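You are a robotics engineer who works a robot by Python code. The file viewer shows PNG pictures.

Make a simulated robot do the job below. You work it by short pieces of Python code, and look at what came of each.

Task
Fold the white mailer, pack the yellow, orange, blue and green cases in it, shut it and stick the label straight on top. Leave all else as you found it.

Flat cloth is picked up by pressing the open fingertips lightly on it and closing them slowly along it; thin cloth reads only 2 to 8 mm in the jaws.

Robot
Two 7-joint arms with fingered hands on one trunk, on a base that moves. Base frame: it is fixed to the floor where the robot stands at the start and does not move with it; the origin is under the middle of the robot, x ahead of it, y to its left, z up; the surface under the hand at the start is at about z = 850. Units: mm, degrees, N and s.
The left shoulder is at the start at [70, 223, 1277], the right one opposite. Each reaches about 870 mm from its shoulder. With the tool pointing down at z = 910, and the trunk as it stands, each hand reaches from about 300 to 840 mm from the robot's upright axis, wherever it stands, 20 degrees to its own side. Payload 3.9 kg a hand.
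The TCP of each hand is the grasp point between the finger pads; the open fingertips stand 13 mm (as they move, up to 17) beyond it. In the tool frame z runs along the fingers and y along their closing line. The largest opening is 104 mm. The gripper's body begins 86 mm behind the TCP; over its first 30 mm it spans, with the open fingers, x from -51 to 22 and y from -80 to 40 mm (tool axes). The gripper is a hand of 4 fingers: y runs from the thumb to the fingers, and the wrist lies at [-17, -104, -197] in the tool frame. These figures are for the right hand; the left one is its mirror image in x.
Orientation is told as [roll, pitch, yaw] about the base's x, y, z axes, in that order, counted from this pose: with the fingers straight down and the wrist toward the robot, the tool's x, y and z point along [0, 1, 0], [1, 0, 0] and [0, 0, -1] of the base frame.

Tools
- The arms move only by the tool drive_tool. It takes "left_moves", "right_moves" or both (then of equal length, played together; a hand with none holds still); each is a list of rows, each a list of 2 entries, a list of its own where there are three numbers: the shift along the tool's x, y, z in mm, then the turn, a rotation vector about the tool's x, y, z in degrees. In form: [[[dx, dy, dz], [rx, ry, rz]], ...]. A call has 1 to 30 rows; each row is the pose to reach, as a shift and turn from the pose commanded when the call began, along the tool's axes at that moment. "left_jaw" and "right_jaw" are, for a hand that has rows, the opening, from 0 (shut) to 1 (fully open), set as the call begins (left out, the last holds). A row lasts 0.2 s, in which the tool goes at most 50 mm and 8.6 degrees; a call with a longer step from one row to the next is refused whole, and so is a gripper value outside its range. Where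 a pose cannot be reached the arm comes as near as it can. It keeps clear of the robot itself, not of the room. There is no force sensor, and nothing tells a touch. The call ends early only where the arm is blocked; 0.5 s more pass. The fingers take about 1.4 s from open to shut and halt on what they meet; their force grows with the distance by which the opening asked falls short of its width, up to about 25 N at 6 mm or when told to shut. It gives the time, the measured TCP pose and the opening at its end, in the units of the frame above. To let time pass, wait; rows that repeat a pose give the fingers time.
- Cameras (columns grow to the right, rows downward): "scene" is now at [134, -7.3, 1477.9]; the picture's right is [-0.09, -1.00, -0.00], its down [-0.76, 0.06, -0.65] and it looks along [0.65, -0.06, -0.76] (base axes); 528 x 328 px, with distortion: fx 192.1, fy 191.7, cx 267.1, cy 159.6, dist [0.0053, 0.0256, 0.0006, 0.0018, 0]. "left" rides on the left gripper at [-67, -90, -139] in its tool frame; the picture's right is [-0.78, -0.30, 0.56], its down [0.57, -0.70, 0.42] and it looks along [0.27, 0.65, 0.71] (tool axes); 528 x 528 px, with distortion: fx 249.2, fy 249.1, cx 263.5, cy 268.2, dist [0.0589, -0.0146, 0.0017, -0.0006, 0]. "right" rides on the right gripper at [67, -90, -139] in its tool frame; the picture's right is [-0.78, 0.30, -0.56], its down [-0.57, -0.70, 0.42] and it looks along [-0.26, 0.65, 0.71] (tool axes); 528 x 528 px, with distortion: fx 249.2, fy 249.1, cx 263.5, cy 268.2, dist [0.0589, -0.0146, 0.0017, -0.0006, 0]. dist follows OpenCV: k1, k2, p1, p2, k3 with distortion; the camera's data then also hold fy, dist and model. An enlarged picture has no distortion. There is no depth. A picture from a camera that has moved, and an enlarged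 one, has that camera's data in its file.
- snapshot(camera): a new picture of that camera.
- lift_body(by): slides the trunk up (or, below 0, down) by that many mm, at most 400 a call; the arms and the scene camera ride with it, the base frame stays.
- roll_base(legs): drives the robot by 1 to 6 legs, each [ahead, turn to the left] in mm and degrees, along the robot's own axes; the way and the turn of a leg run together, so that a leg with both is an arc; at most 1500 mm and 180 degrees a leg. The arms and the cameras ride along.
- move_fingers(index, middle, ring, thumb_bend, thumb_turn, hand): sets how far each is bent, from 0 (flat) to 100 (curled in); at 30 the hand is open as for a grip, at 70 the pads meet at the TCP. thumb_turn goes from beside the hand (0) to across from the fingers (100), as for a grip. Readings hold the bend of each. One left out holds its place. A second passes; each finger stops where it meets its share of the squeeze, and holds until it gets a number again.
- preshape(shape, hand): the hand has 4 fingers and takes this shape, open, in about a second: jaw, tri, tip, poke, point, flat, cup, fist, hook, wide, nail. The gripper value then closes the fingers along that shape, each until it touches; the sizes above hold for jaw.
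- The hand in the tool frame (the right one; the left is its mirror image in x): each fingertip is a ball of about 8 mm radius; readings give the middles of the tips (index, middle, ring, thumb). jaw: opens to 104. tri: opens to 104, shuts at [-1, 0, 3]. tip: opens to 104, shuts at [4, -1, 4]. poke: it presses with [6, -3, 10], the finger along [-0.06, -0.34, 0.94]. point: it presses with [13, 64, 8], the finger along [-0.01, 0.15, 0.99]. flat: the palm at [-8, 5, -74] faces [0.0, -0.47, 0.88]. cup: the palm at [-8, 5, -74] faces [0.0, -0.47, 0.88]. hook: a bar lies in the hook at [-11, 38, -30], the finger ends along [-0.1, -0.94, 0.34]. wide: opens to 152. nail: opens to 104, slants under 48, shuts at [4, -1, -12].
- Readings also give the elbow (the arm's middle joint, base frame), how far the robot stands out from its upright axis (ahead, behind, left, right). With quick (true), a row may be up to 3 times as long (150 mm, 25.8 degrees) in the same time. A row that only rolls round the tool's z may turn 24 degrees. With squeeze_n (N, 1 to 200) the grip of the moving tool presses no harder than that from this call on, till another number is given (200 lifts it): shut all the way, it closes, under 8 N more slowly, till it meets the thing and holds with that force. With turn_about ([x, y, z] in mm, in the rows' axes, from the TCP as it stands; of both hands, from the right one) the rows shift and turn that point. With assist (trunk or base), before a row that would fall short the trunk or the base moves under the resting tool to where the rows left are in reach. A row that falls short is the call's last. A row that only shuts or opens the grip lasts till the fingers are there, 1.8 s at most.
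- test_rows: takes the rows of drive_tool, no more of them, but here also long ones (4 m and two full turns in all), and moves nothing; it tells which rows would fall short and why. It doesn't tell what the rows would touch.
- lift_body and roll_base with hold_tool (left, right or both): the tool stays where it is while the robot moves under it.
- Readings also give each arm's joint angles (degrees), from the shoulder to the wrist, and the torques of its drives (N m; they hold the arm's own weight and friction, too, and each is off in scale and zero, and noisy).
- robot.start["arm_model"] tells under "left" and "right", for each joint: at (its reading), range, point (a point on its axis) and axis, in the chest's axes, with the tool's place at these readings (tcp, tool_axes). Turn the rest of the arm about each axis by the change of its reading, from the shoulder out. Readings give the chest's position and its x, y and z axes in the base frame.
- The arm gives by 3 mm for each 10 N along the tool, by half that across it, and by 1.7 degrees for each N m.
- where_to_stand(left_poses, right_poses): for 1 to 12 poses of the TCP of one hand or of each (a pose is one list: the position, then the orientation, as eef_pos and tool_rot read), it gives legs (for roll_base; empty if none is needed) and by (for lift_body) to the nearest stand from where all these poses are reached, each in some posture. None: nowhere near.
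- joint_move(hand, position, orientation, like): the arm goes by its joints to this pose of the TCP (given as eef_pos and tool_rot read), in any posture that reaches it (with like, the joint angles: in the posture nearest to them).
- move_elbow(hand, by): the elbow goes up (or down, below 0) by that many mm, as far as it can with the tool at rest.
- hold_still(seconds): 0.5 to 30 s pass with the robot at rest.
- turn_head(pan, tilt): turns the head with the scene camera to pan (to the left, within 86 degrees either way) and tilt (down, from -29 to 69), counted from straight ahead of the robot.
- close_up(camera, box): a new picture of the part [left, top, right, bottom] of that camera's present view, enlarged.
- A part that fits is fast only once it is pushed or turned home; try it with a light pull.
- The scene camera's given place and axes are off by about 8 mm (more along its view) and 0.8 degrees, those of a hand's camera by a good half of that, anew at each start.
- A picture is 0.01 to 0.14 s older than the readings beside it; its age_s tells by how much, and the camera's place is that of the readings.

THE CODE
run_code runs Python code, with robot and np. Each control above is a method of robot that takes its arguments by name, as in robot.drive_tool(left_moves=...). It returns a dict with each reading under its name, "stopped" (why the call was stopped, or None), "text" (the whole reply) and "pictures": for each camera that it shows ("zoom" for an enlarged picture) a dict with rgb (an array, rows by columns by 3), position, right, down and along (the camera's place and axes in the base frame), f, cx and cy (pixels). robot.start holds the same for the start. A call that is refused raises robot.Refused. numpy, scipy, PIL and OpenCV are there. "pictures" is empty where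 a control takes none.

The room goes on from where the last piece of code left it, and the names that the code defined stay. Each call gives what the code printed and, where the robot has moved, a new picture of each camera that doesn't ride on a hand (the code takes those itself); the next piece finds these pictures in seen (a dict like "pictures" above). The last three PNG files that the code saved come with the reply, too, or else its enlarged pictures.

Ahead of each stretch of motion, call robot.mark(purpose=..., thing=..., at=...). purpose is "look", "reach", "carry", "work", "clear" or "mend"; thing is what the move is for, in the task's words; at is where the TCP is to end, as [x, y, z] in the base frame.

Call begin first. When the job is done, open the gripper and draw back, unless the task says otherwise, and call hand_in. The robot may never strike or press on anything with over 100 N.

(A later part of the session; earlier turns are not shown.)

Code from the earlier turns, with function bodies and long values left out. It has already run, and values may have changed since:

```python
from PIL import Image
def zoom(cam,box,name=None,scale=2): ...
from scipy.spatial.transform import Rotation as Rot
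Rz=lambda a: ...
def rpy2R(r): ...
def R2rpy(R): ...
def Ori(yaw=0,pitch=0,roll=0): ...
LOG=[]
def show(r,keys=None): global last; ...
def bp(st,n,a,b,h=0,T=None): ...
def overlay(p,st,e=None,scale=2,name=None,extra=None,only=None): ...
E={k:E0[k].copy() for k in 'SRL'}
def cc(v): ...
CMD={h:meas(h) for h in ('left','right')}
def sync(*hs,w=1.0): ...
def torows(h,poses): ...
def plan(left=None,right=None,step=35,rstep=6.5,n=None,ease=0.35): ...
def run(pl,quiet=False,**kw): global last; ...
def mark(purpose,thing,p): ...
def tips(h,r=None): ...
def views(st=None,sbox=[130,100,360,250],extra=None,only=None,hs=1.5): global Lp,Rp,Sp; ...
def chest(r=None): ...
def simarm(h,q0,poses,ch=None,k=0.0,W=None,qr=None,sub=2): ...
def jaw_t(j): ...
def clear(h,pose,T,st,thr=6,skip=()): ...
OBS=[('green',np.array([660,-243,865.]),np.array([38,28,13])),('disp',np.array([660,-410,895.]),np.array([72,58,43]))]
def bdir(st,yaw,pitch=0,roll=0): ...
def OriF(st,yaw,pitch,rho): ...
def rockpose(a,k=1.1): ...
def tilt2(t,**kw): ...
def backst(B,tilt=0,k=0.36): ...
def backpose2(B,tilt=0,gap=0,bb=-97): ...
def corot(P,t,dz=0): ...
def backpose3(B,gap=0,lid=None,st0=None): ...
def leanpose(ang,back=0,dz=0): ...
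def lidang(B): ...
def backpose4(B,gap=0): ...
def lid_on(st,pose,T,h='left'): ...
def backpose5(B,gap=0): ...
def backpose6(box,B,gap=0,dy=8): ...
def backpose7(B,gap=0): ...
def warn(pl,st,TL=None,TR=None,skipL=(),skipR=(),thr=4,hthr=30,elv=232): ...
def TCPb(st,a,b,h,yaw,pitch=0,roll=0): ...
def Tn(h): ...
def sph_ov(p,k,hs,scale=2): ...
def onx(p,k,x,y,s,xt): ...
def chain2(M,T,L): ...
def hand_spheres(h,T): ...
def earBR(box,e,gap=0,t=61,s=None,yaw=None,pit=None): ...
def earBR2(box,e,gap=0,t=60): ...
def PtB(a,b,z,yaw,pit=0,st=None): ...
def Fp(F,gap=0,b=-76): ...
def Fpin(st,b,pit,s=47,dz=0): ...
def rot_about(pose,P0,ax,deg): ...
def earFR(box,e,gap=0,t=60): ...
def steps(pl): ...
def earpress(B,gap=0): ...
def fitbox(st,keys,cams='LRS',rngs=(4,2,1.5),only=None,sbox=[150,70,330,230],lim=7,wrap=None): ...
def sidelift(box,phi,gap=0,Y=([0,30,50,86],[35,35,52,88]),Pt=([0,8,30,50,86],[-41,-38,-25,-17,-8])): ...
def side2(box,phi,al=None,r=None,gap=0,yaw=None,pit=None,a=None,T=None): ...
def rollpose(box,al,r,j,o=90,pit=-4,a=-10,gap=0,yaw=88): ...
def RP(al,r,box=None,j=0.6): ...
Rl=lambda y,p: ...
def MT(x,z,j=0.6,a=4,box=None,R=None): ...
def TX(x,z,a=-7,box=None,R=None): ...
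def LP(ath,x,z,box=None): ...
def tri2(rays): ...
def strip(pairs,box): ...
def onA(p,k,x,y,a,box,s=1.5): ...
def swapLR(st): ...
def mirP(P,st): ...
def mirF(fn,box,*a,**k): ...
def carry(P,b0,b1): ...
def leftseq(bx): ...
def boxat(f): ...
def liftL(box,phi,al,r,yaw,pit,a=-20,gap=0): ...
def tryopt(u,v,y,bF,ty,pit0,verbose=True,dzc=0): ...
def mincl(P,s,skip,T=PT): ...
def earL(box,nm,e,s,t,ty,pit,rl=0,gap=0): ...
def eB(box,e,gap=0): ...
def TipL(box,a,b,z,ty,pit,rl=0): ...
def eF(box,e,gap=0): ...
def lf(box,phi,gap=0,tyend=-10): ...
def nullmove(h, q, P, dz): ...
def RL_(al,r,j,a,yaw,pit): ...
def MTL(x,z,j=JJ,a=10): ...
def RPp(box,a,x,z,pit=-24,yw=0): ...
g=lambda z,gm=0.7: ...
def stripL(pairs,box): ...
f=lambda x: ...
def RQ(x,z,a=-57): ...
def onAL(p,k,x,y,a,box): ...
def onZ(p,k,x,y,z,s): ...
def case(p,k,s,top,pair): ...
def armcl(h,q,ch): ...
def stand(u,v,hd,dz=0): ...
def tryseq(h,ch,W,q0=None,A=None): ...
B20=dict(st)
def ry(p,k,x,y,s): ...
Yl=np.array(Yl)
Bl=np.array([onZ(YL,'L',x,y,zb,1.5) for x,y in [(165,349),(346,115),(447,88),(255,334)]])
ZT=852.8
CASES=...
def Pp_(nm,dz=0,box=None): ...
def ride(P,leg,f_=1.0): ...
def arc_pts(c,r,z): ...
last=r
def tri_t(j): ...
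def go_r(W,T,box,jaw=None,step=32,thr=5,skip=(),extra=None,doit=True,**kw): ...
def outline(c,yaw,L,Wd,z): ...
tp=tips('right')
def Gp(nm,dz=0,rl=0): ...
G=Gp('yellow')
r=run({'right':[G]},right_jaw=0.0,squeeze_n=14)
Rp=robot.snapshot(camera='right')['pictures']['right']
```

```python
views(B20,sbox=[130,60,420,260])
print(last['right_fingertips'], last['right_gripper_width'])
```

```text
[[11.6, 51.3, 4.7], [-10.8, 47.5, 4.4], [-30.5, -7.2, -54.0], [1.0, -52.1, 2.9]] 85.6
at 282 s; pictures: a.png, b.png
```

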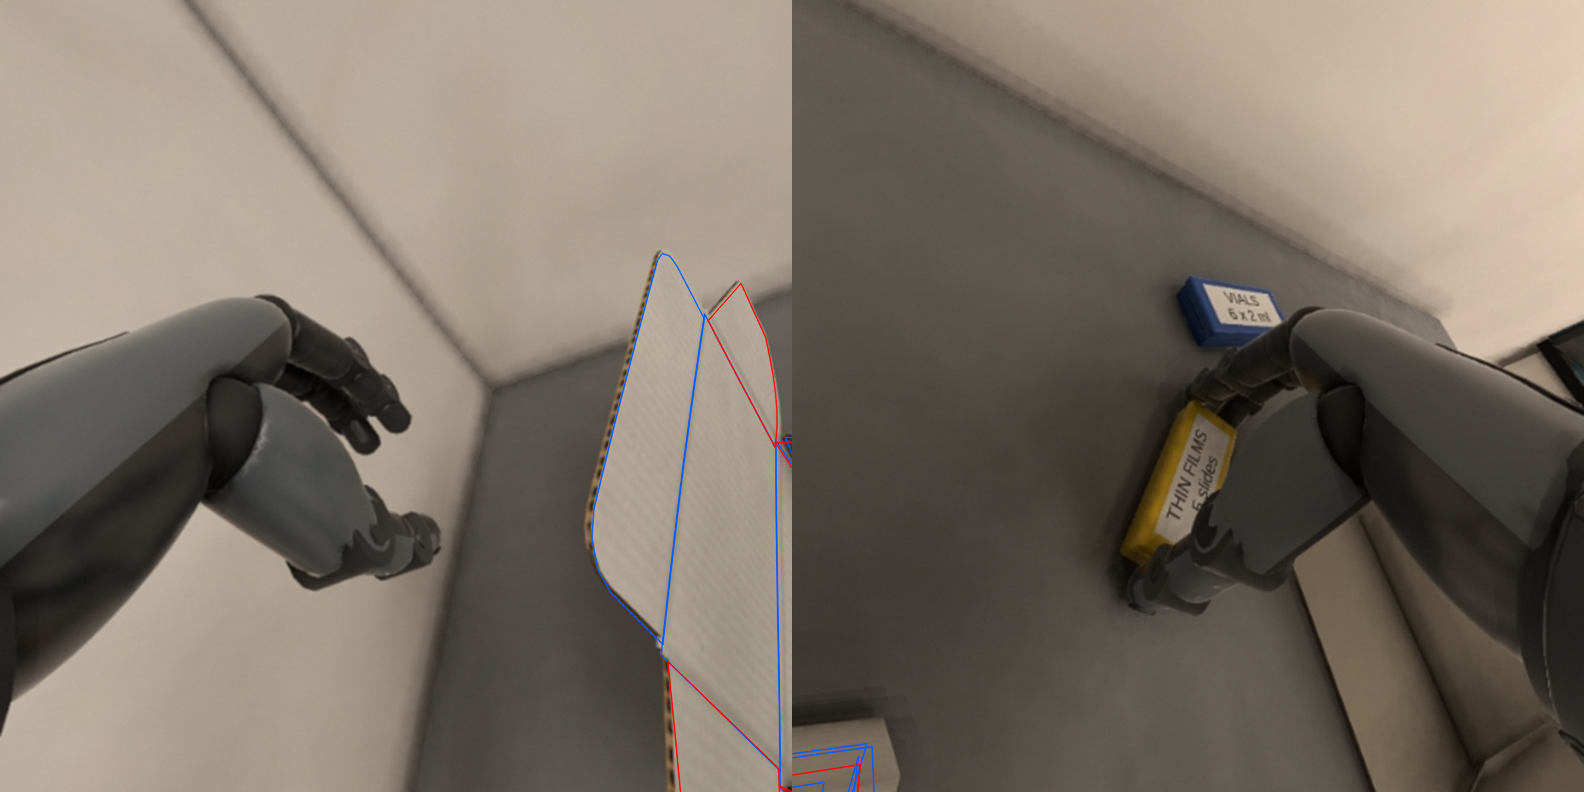

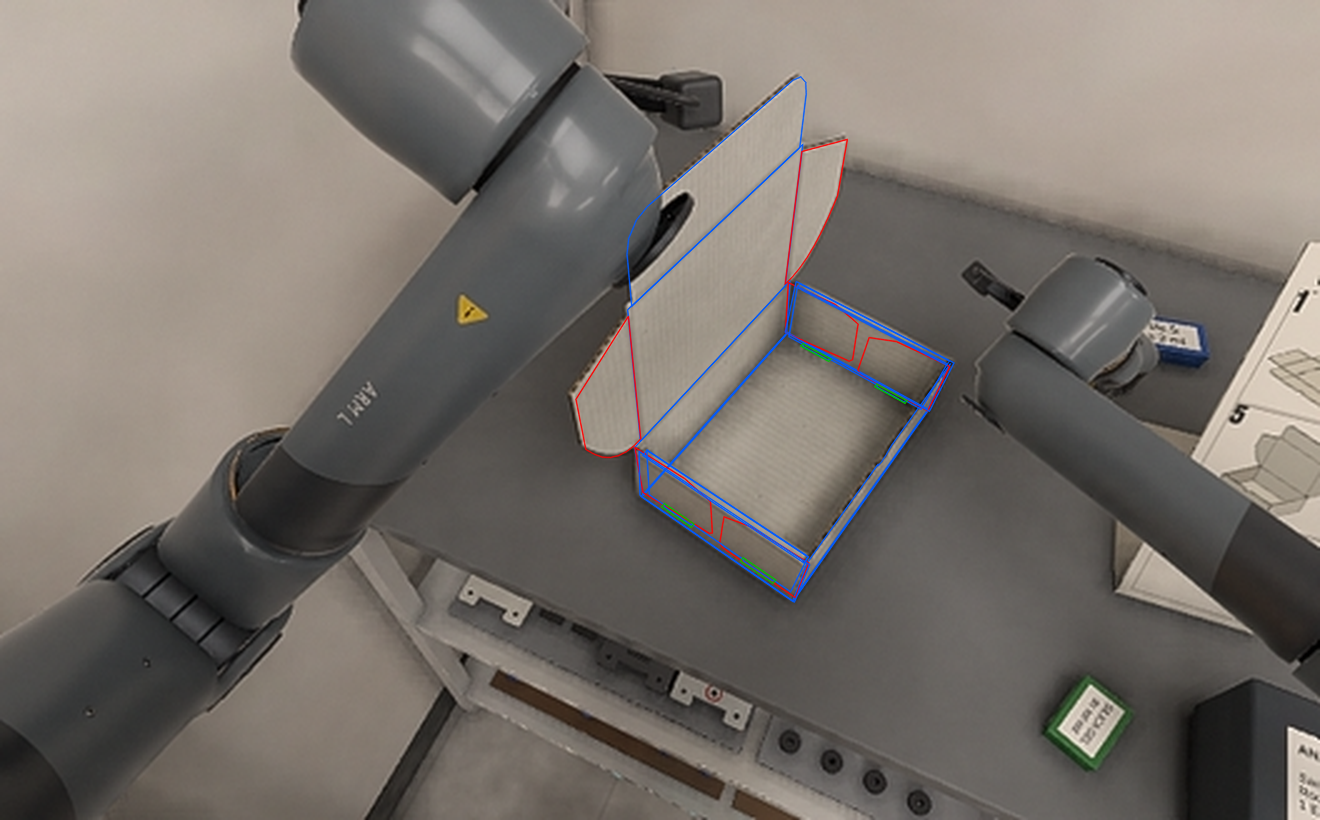

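```python
for nm in CASES: print(nm, Pp_(nm)[0].round(1))
def Pl(nm,dz=0,da=0): 
    return (bp(B20,'base',da,CASES[nm]['b'],0)*[1,1,0]+[0,0,854.6+13.7+dz],bdir(B20,0,-1.5))
T=np.array(last['right_fingertips'])
p0,R0=CMD['right']
W=[(p0+[0,0,45],R0),(p0+[-15,25,110],Ori(-15,-1.5)),((Pl('yellow')[0]+[25,-50,125]),Ori(58,-1.5)),Pl('yellow',95),Pl('yellow',40)]
pl=go_r(W,T,B20,doit=False)
for p,R in pl['right']: print(p.round(),R2rpy(R).round())
print(clear('right',Pl('yellow'),tri_t(0.92),B20,15))
```

```text
yellow [865.   27.9 869.9]
orange [815.7  39.4 869.9]
blue [760.4  52.3 869.9]
green [712.   63.5 869.9]
right q [ 26.  55. -40. 105.  66. -50. -13.] el [ 645. -362. 1139.] max v -362 err 0 rows 23
 arm-sheet 65.0
NOT RUN
[ 960. -175.  886.] [  0.  -1. -35.]
[ 960. -175.  906.] [  0.  -1. -35.]
[ 959. -173.  926.] [ -0.  -2. -31.]
[ 955. -167.  949.] [  0.  -1. -26.]
[ 950. -158.  968.] [  0.  -1. -20.]
[ 945. -149.  977.] [  0.  -1. -14.]
[ 940. -140.  980.] [ 0. -1. -8.]
[ 936. -130.  983.] [ 0. -1. -2.]
[ 931. -120.  985.] [ 0. -1.  5.]
[ 927. -109.  987.] [-0. -1. 12.]
[922. -98. 989.] [ 0. -1. 19.]
[917. -86. 990.] [-0. -1. 25.]
[912. -74. 992.] [-0. -1. 32.]
[907. -61. 992.] [-0. -1. 39.]
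[902. -48. 993.] [ 0. -1. 46.]
[896. -35. 993.] [ 0. -1. 52.]
[890. -21. 993.] [ 0. -1. 58.]
[881.  -3. 989.] [ 0. -1. 64.]
[871.  16. 979.] [-0. -1. 70.]
[865.  27. 967.] [ 0. -2. 75.]
[865.  28. 952.] [ 0. -2. 77.]
[865.  28. 931.] [ 0. -2. 77.]
[865.  28. 908.] [ 0. -2. 77.]
{'base': 'th3:3', 'B': 'mid2:13', 'eFR': 'rng2:15', 'eBR': 'rng1:12', 'oR': 'rng1:14', 'sR': 'rng1:8', 'iR': 'rng1:8', 'table': 'th3:5'}
at 282 s; pictures: none, as the robot has not moved
```

```python
mark('carry','yellow case',Pl('yellow')[0])
W=[(p0+[0,0,45],R0),(p0+[-15,25,110],Ori(-15,-1.5)),((Pl('yellow')[0]+[25,-50,120]),Ori(58,-1.5)),Pl('yellow',90),Pl('yellow',40)]
pl=plan(right=W,step=32,rstep=7)
r=run({'right':pl['right'][:3]},quiet=True); print(r['right_gripper_width'],r['right_fingertips'])
if 78<r['right_gripper_width']<88:
    run({'right':pl['right'][3:]})
print(last['right_fingertips'])
views(B20,sbox=[200,100,380,250])
```

```text
dev right [-1.6 -1.1 -0.5] [-0.2  0.2 -0.1]
84.8 [[10.9, 49.0, 6.9], [-10.8, 47.5, 4.4], [-30.3, -5.8, -63.4], [0.1, -47.9, 2.2]]
t=288.0 stopped=None
 left: p=[ 730.3  229.4 1205.8] rpy=[ -0.1 -21.8  28.5] w=41.9 jaw bend=[54.0, 54.0, 54.0, 54.0, 100.0] q=[  36   14  -35  128  -10 -108   45] el=[ 412.  295. 1073.]
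 right: p=[861.7  27.  908.9] rpy=[ 0.  -1.4 76.7] w=84.7 tri bend=[35.0, 40.0, 100.0, 39.0, 99.0] q=[ 26  56 -41 105  66 -49 -12] el=[ 647. -362. 1145.]
 base=[273.1 -52.6] hd=25.5 chest z=1285.3
 dev right [-3.3 -0.9  0.6] [-0.1  0.  -0.2]
[[10.9, 49.0, 6.9], [-10.8, 47.5, 4.4], [-29.7, -4.0, -65.2], [-0.2, -48.0, 3.3]]
at 288 s; pictures: scene, a.png, b.png
```

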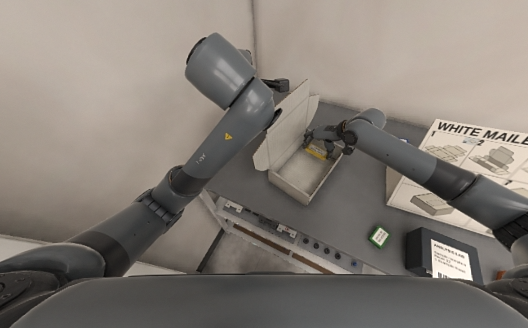

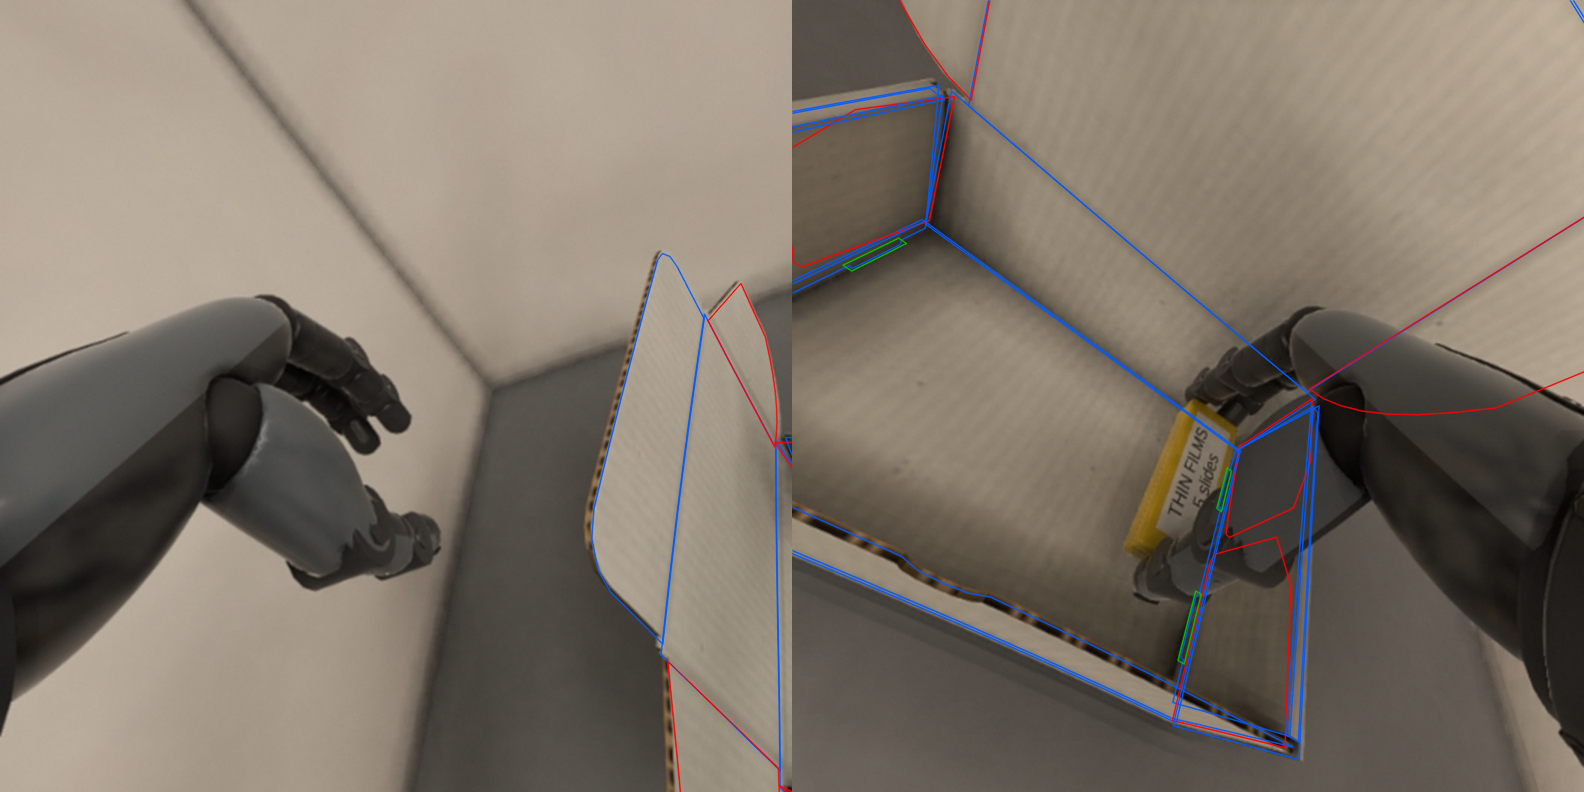

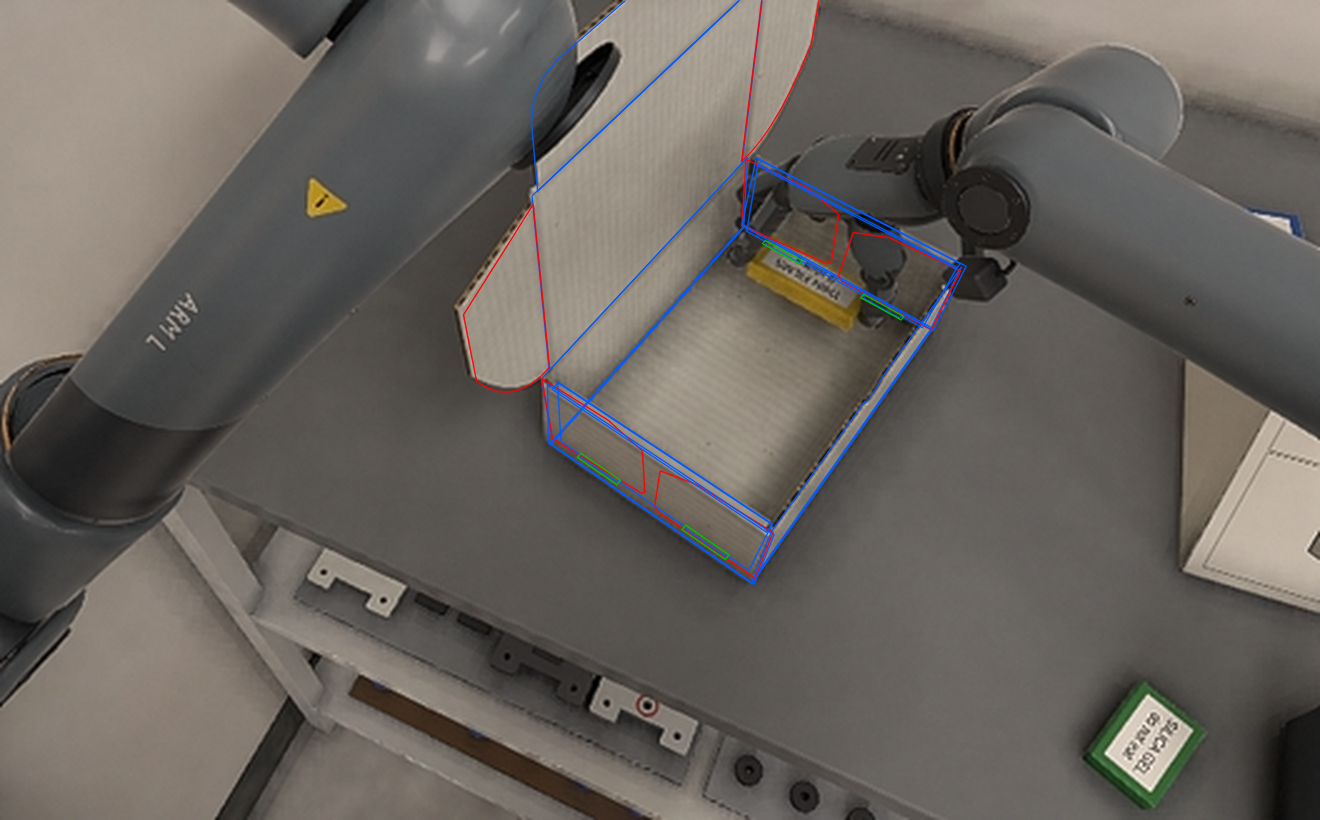

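```python
P=Pl('yellow'); P=(np.array([P[0][0]+3,P[0][1]+0.8,866.7]),P[1])
pl=plan(right=[P],step=16)
print(len(pl['right']))
run(pl)
mark('clear','yellow case',P[0]+[0,0,100])
run({'right':[P]},right_jaw=0.93)
print(last['right_fingertips'])
views(B20,sbox=[200,100,380,250])
for yw in (71.5,-108.5,-18.5):
    G=(np.array([676,-549,866.5]),Ori(yw,-1.5))
    W=[(P[0]+[0,0,100],P[1]),(np.array([760,-220,1020.]),Ori((76.9+yw)/2,-1.5)),(np.array([660,-420,1020.]),Ori(0.15*76.9+0.85*yw,-1.5)),(G[0]+[0,0,110],G[1]),G]
    print('yaw',yw); go_r(W,tri_t(0.93),B20,skip=('table','base'),doit=False)
```

```text
4
t=289.3 stopped=None
 left: p=[ 730.7  227.4 1205.5] rpy=[ -0.1 -21.9  28.5] w=41.9 jaw bend=[54.0, 54.0, 54.0, 54.0, 100.0] q=[  36   14  -35  128  -10 -108   45] el=[ 412.  295. 1073.]
 right: p=[867.6  27.3 868.1] rpy=[-0.1 -1.6 77.1] w=84.0 tri bend=[35.0, 40.0, 100.0, 39.0, 99.0] q=[ 26  53 -43 100  66 -46 -16] el=[ 643. -351. 1127.]
 base=[273.1 -52.6] hd=25.5 chest z=1287.4
 dev right [-0.4 -1.4  1.4] [ 0.1 -0.1  0.2]
t=290.7 stopped=None
 left: p=[ 730.7  228.3 1205.6] rpy=[ -0.1 -21.8  28.5] w=41.9 jaw bend=[54.0, 54.0, 54.0, 54.0, 100.0] q=[  36   14  -35  128  -10 -108   45] el=[ 412.  295. 1073.]
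 right: p=[867.   27.7 865.4] rpy=[ 0.1 -1.4 77.2] w=95.8 tri bend=[32.0, 33.0, 96.0, 33.0, 98.0] q=[ 26  53 -44  99  66 -46 -16] el=[ 644. -352. 1128.]
 base=[273.1 -52.6] hd=25.5 chest z=1287.6
 dev right [-1.  -1.  -1.3] [-0.1  0.1  0.3]
[[12.4, 56.0, 4.5], [-10.4, 55.5, 4.4], [-30.7, -7.3, -54.4], [0.0, -57.4, 2.0]]
yaw 71.5
right q [-44.  46.  42.  86. 102. -84. -95.] el [ 368. -481. 1159.] max v -357 err 0 rows 32
 arm-sheet 94.0
NOT RUN
yaw -108.5
right q [ -30.   19.   28.  109.   -7. -101.  103.] el [ 356. -369. 1045.] max v -357 err 87 rows 40
 arm-sheet 94.0
NOT RUN
yaw -18.5
right q [-52.  15.  37. 118.  37. -46.   9.] el [ 254. -380. 1108.] max v -357 err 83 rows 32
 arm-sheet 94.0
NOT RUN
at 291 s; pictures: scene, a.png, b.png
```

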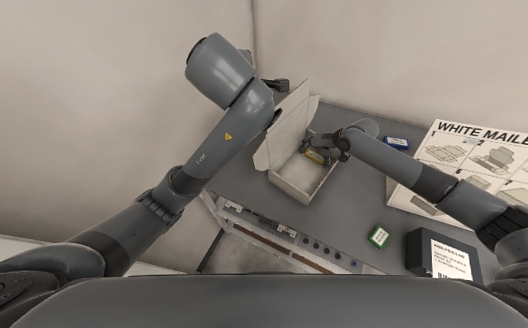

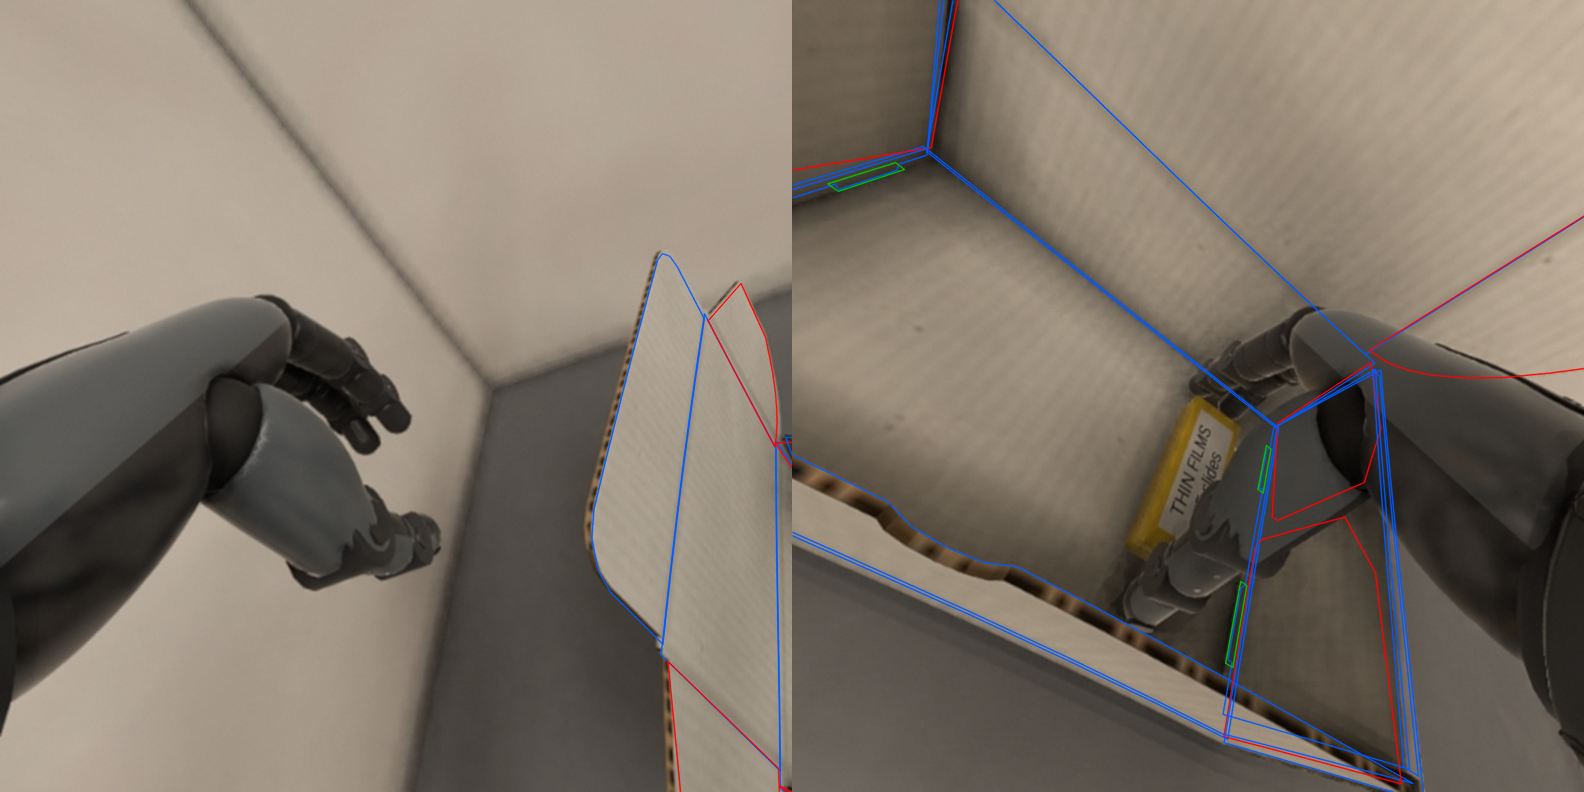

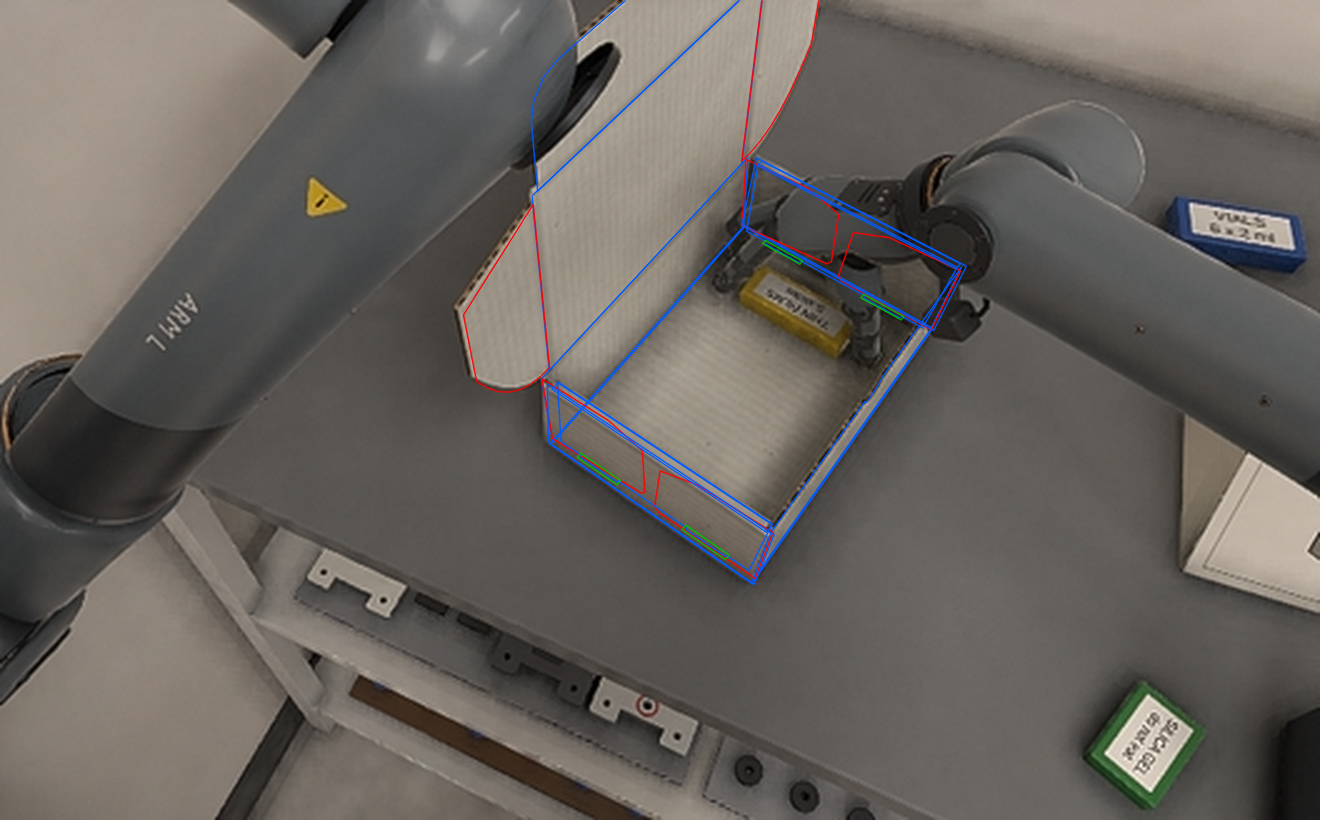

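```python
G=(np.array([676,-549,866.5]),Ori(71.5,-1.5))
W=[(P[0]+[0,0,60],P[1]),(P[0]+[-4,-12,112],P[1]),(np.array([760,-200,1005.]),Ori(75,-1.5)),(np.array([685,-420,1005.]),Ori(72.5,-1.5)),(G[0]+[0,12,112],G[1]),(G[0]+[0,0,85],G[1])]
pl=plan(right=W,step=38,rstep=7)
bad=warn(pl,B20,TR=tri_t(0.93),thr=5,skipR=('table','base'))
o=simarm('right',last['right_joint angles'],pl['right'],k=0.01,sub=1); print(min(armcl('right',x[0],chest())[0] for x in o))
for x,p in zip(o,pl['right']): print(p[0].round(),x[0].round(),x[1].round())
print(robot.test_rows(right_moves=torows('right',pl['right']))['text'][:600])
```

```text
right q [-55.  51.  51.  94. 111. -86. -89.] el [ 350. -497. 1207.] max v -357 err 0 rows 23
94.0
[868.  29. 889.] [ 26.  54. -42. 102.  66. -47. -14.] [ 646. -357. 1137.]
[868.  29. 914.] [ 27.  56. -41. 105.  67. -50. -12.] [ 649. -362. 1146.]
[868.  27. 943.] [ 28.  58. -39. 108.  69. -52. -11.] [ 653. -368. 1158.]
[865.  20. 974.] [ 28.  62. -36. 112.  72. -54.  -9.] [ 653. -379. 1172.]
[860.   8. 984.] [ 26.  64. -34. 114.  73. -54.  -9.] [ 648. -391. 1180.]
[850. -13. 990.] [ 22.  69. -31. 118.  75. -53.  -9.] [ 636. -411. 1192.]
[836. -43. 995.] [ 15.  75. -26. 123.  78. -51. -10.] [ 617. -436. 1212.]
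[818. -78. 999.] [  5.  83. -19. 128.  84. -46. -12.] [ 592. -463. 1246.]
[ 798. -117. 1002.] [-12.  94.  -5. 131.  94. -37. -18.] [ 566. -481. 1301.]
[ 779. -157. 1004.] [-43.  94.  24. 133. 101. -36. -26.] [ 529. -496. 1322.]
[ 762. -195. 1005.] [-49.  82.  32. 135.  99. -45. -33.] [ 478. -513. 1286.]
[ 748. -230. 1005.] [-54.  73.  37. 135. 101. -51. -39.] [ 438. -517. 1269.]
[ 733. -265. 1005.] [-58.  66.  42. 135. 103. -56. -45.] [ 402. -516. 1258.]
[ 718. -300. 1005.] [-61.  60.  46. 134. 105. -61. -52.] [ 371. -512. 1251.]
[ 706. -335. 1005.] [-63.  55.  49. 132. 108. -65. -57.] [ 347. -506. 1247.]
[ 695. -369. 1005.] [-64.  52.  52. 129. 110. -69. -63.] [ 330. -501. 1243.]
[ 688. -402. 1005.] [-64.  50.  54. 125. 112. -73. -67.] [ 321. -498. 1240.]
[ 683. -434. 1005.] [-64.  49.  55. 120. 113. -77. -71.] [ 319. -496. 1236.]
[ 680. -469. 1001.] [-62.  49.  56. 114. 114. -80. -76.] [ 322. -496. 1232.]
[ 678. -501.  994.] [-61.  50.  56. 108. 114. -83. -80.] [ 328. -497. 1228.]
[ 676. -525.  985.] [-59.  50.  55. 102. 113. -85. -83.] [ 336. -498. 1223.]
[ 676. -541.  974.] [-57.  51.  54.  98. 112. -86. -86.] [ 343. -498. 1217.]
[ 676. -549.  952.] [-55.  51.  51.  94. 111. -86. -89.] [ 350. -497. 1207.]
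every row is in reach
right fingertips at the last pose, as now bent (base frame): [[504.0, -674.0, 949.0], [523.0, -688.0, 949.0], [501.0, -751.0, 1006.0], [448.0, -773.0, 948.0]]
at 291 s; pictures: scene
```

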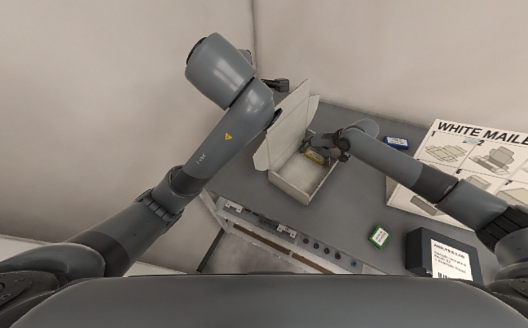

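```python
mark('reach','orange case',G[0])
run(pl)
ex=[outline(CASES['orange']['c'],71.5,69,50,ZT+20),outline(CASES['orange']['c'],71.5,69,50,ZT)]
views(B20,sbox=[330,150,528,328],extra=ex)
```

```text
t=296.1 stopped=None
 left: p=[ 731.6  227.7 1206.2] rpy=[  0.  -21.8  28.5] w=41.9 jaw bend=[54.0, 54.0, 54.0, 54.0, 100.0] q=[  37   14  -35  128  -10 -108   45] el=[ 413.  293. 1071.]
 right: p=[ 677.3 -549.8  949.3] rpy=[ 0.2 -1.4 71.6] w=94.0 tri bend=[33.0, 33.0, 95.0, 34.0, 98.0] q=[  78  132 -132   85  165  -64 -121] el=[ 468. -489. 1383.]
 base=[273.1 -52.6] hd=25.5 chest z=1285.8
 dev right [ 1.3 -0.8 -2.2] [-0.   0.2  0.1]
at 296 s; pictures: scene, a.png, b.png
```

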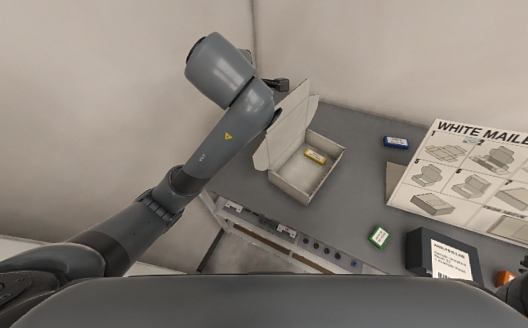

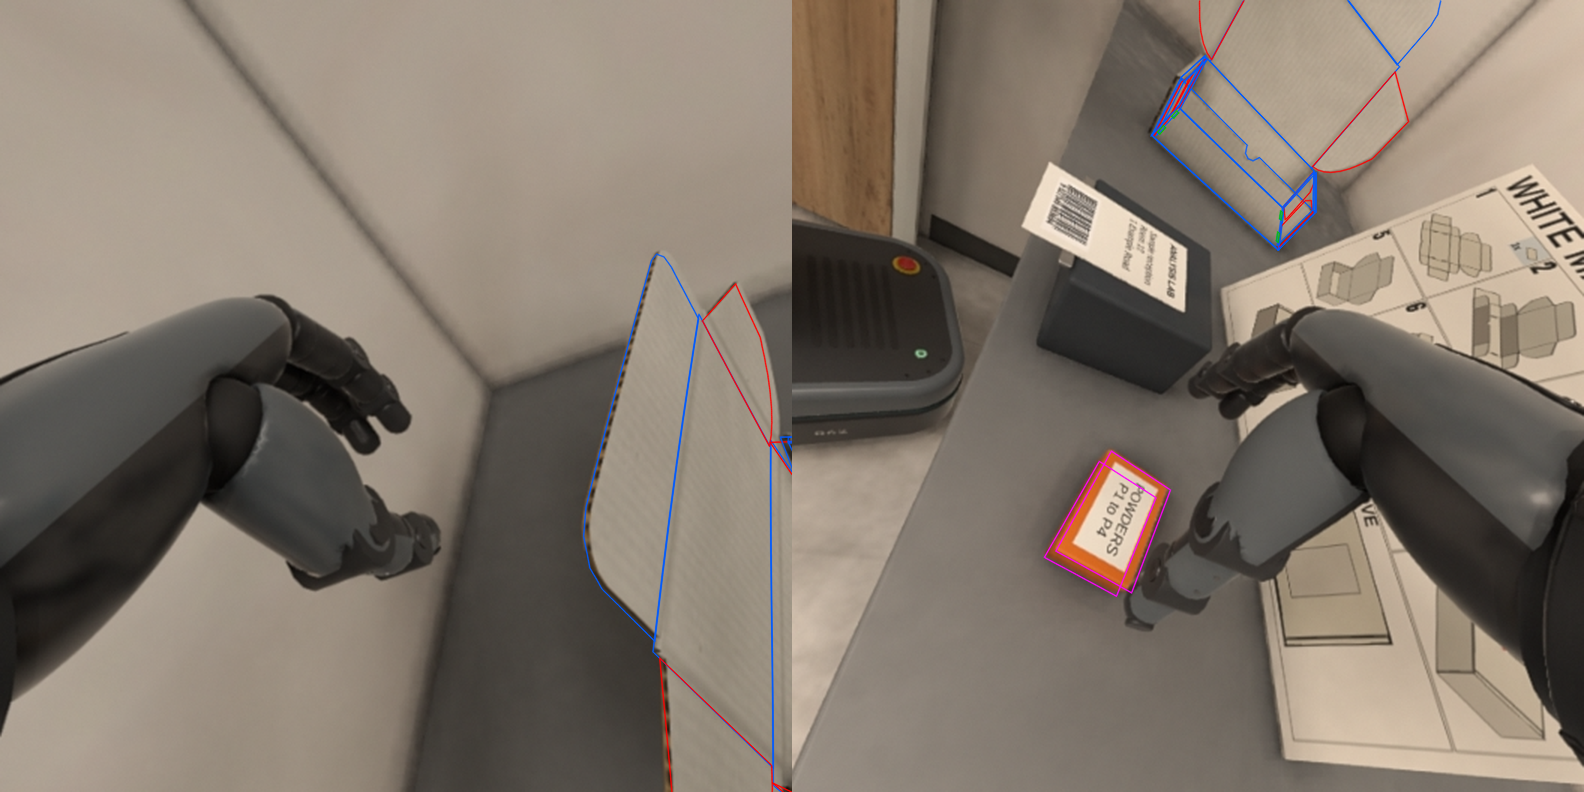

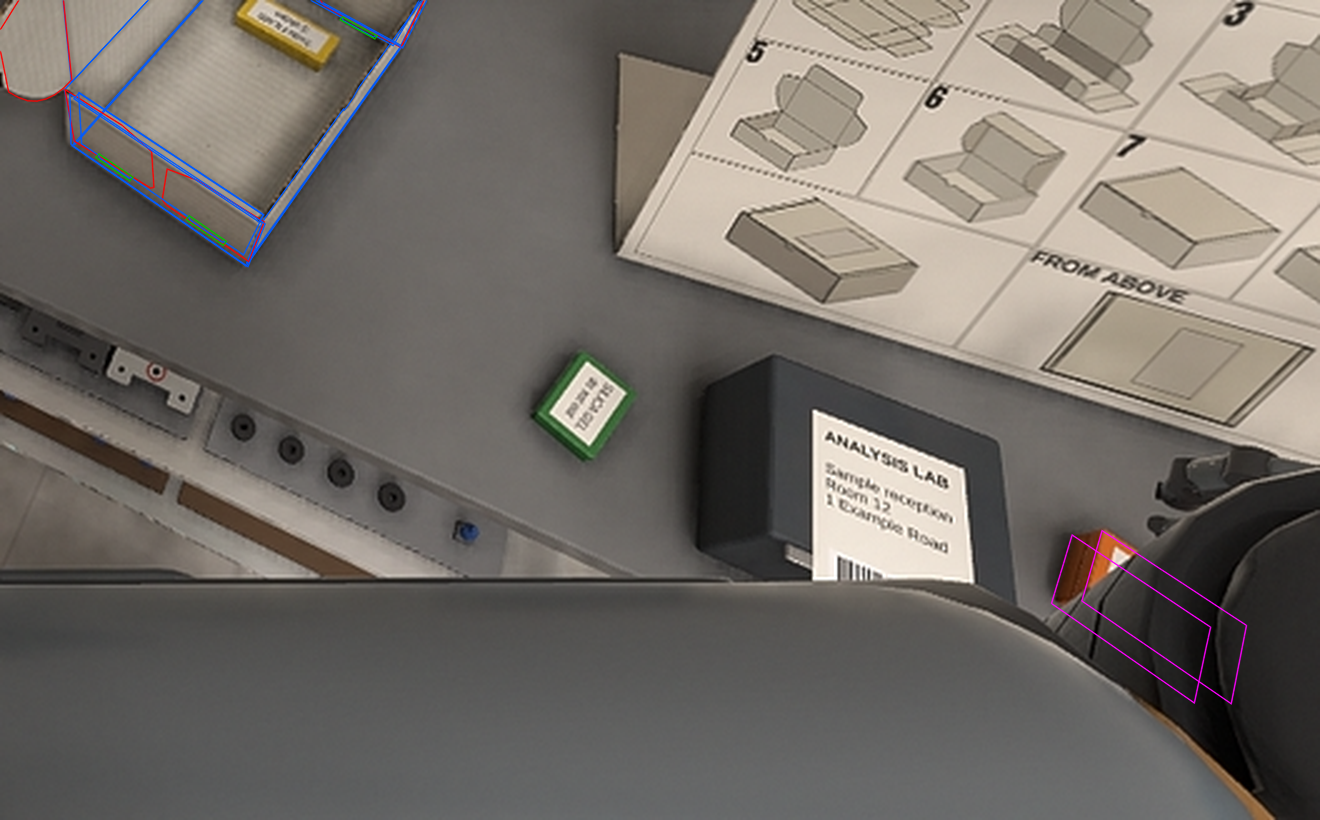

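```python
Zl1=zoom('right',[140,95,300,255]); Zo=zoom('right',[140,280,280,420]); Zs1=zoom('scene',[400,215,500,290])
print(Zl1['rgb'].shape,Zo['rgb'].shape,Zs1['rgb'].shape)
Image.fromarray(Zl1['rgb']).resize((1056,1056),Image.LANCZOS).save('a.png')
overlay(Zo,None,E['R'],2,'b.png',extra=ex)
Image.fromarray(Zs1['rgb']).resize((Zs1['rgb'].shape[1]*2,Zs1['rgb'].shape[0]*2),Image.LANCZOS).save('c.png')
```

```text
(528, 528, 3) (528, 528, 3) (328, 528, 3)
at 296 s; pictures: a.png, b.png, c.png
```

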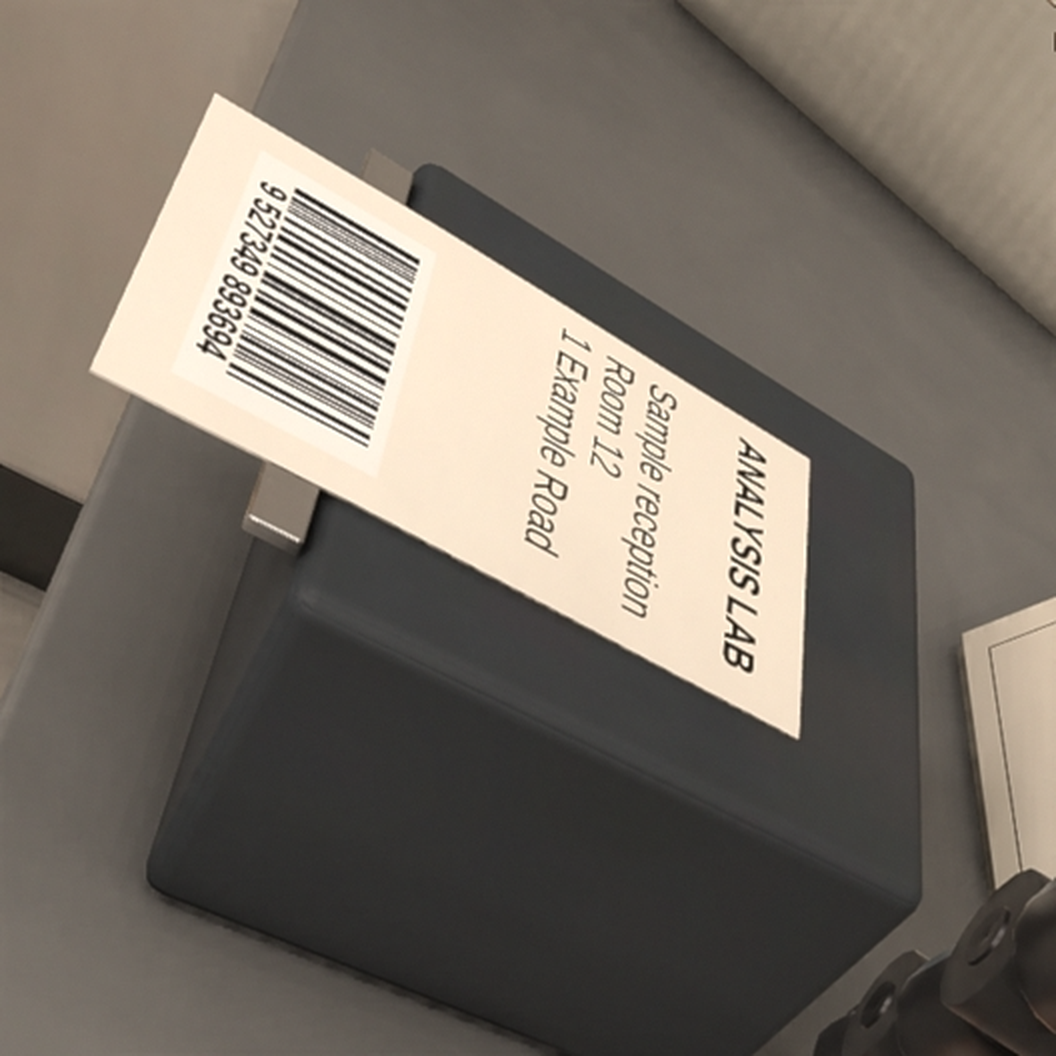

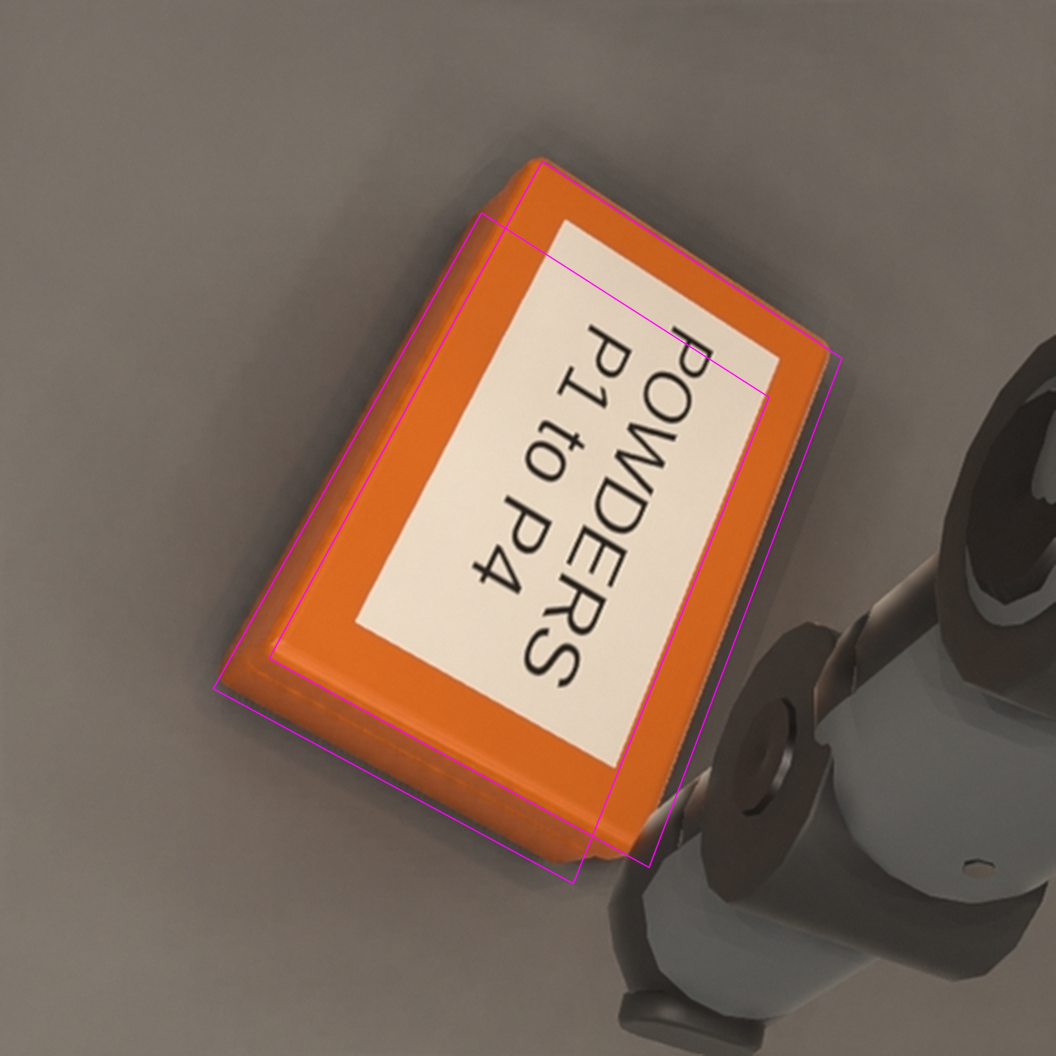

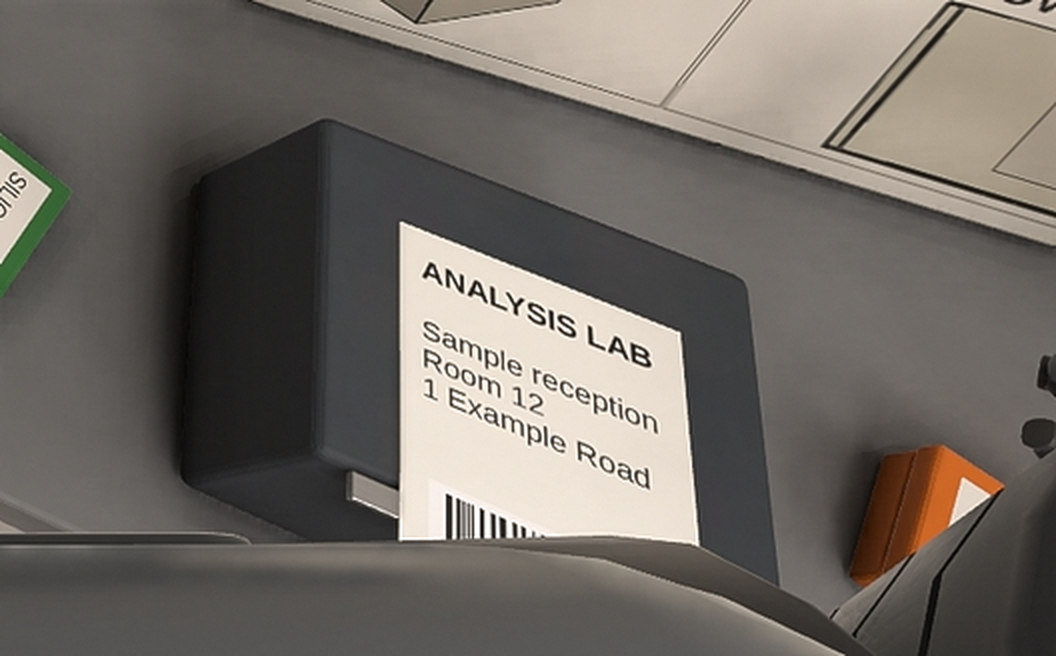

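```python
TLl=tri2([ry(Zl1,'R',811,459,2),ry(Zs1,'S',400,222,2)]); TRl=tri2([ry(Zl1,'R',799,739,2),ry(Zs1,'S',680,332,2)])
print(TLl,TRl,np.linalg.norm(TLl[0]-TRl[0]))
# rectangle fit
from scipy.optimize import least_squares
def rect(x):
    c=x[:3]; R_=rpy2R([0,0,0]); Rm=Rot.from_euler('ZYX',x[3:6],degrees=True).as_matrix(); L,Wd=x[6:8]
    return np.array([c+Rm@[sx*L/2,sy*Wd/2,0] for sx,sy in [(1,1),(1,-1),(-1,1),(-1,-1)]])
obs=[(0,ry(Zl1,'R',811,459,2)),(1,ry(Zl1,'R',799,739,2)),(2,ry(Zl1,'R',215,93,2)),(3,ry(Zl1,'R',90,372,2)),(0,ry(Zs1,'S',400,222,2)),(1,ry(Zs1,'S',680,332,2))]
def res(x):
    C=rect(x); return np.concatenate([np.cross(C[i]-o,d) for i,(o,d) in obs])
s=least_squares(res,[640,-390,950,0,20,0,110,75]); print(s.x.round(1),np.abs(s.fun).max()); print(rect(s.x).round(1)); LAB=s.x.copy(); LABobs=list(obs)
O=np.array([onZ(Zo,'R',x,y,ZT+20,2) for x,y in [(565,220),(779,359),(615,768),(355,621)]]); print(O.mean(0),np.degrees(np.arctan2(*((O[0]+O[1]-O[2]-O[3])[[1,0]]))),np.linalg.norm(O[0]-O[3]),np.linalg.norm(O[0]-O[1]))
```

```text
(array([ 682.7833962 , -337.26915032,  928.05249393]), np.float64(0.9704923797670123)) (array([ 683.06898217, -413.03004906,  928.17738051]), np.float64(1.233225529743482)) 75.7615399410103
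[ 625.7 -375.4  927.6    0.3   -0.6   -0.   114.5   75.8] 1.0290331745157175
[[ 682.7 -337.2  928.1]
 [ 683.1 -413.1  928.1]
 [ 568.3 -337.8  927. ]
 [ 568.6 -413.6  927. ]]
[ 675.40089012 -547.68735313  872.8       ] 71.60799013647961 56.00738047729659 35.04670944043798
at 296 s; pictures: none, as the robot has not moved
```

```python
for nm,x,y,z in [('top near-right',290,598,927),('top far-right',918,897,927),('top far-left',915,470,927),('top near-left',425,165,927),('bar r1',245,522,926),('bar r2',300,545,926),('bar l1',372,150,926),('bar l2',412,172,926),('foot near-right',150,880,ZT)]:
    print(nm,onZ(Zl1,'R',x,y,z,2).round(1))
OBS[1]=('disp',np.array([653.,-375.,890.]),np.array([65,66,39]))
CASES['orange'].update(c=np.array([675.4,-547.8]),yaw=71.6,L=68)
G=(np.array([675.4-1,-547.8+0.5,867.5]),Ori(71.6,-1.5))
pl=plan(right=[G],step=22)
print(warn(pl,None,TR=tri_t(0.82),thr=4))
print(robot.test_rows(right_moves=torows('right',pl['right']))['text'][:600])
```

```text
top near-right [ 600.8 -436.3  927. ]
top far-right [ 706.7 -434.1  927. ]
top far-left [ 707.2 -318.7  927. ]
top near-left [ 601.2 -321.5  927. ]
bar r1 [ 592.6 -425.4  926. ]
bar r2 [ 600.1 -424.5  926. ]
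bar l1 [ 592.5 -324.9  926. ]
bar l2 [ 599.6 -324.   926. ]
foot near-right [ 601.9 -431.5  852.8]
 row 4 L {} R {'table': 'th3:4'} cam-palm:679
right q [ 106.  129. -147.   77.  164.  -60. -127.] el [ 492. -494. 1345.] max v -492 err 144 rows 5
2
right hand would fall short: row 3, 4, 5 (row 3: joint 3, 5 at its end (1 is at the shoulder); short by 16.0 mm and 0.0 degrees; another posture of the arm reaches the last pose; with assist the robot looks for a place from which the rows are in reach)
right fingertips at the last pose, as now bent (base frame): [[502.0, -673.0, 865.0], [522.0, -686.0, 865.0], [499.0, -749.0, 921.0], [447.0, -771.0, 864.0]]
at 296 s; pictures: scene
```

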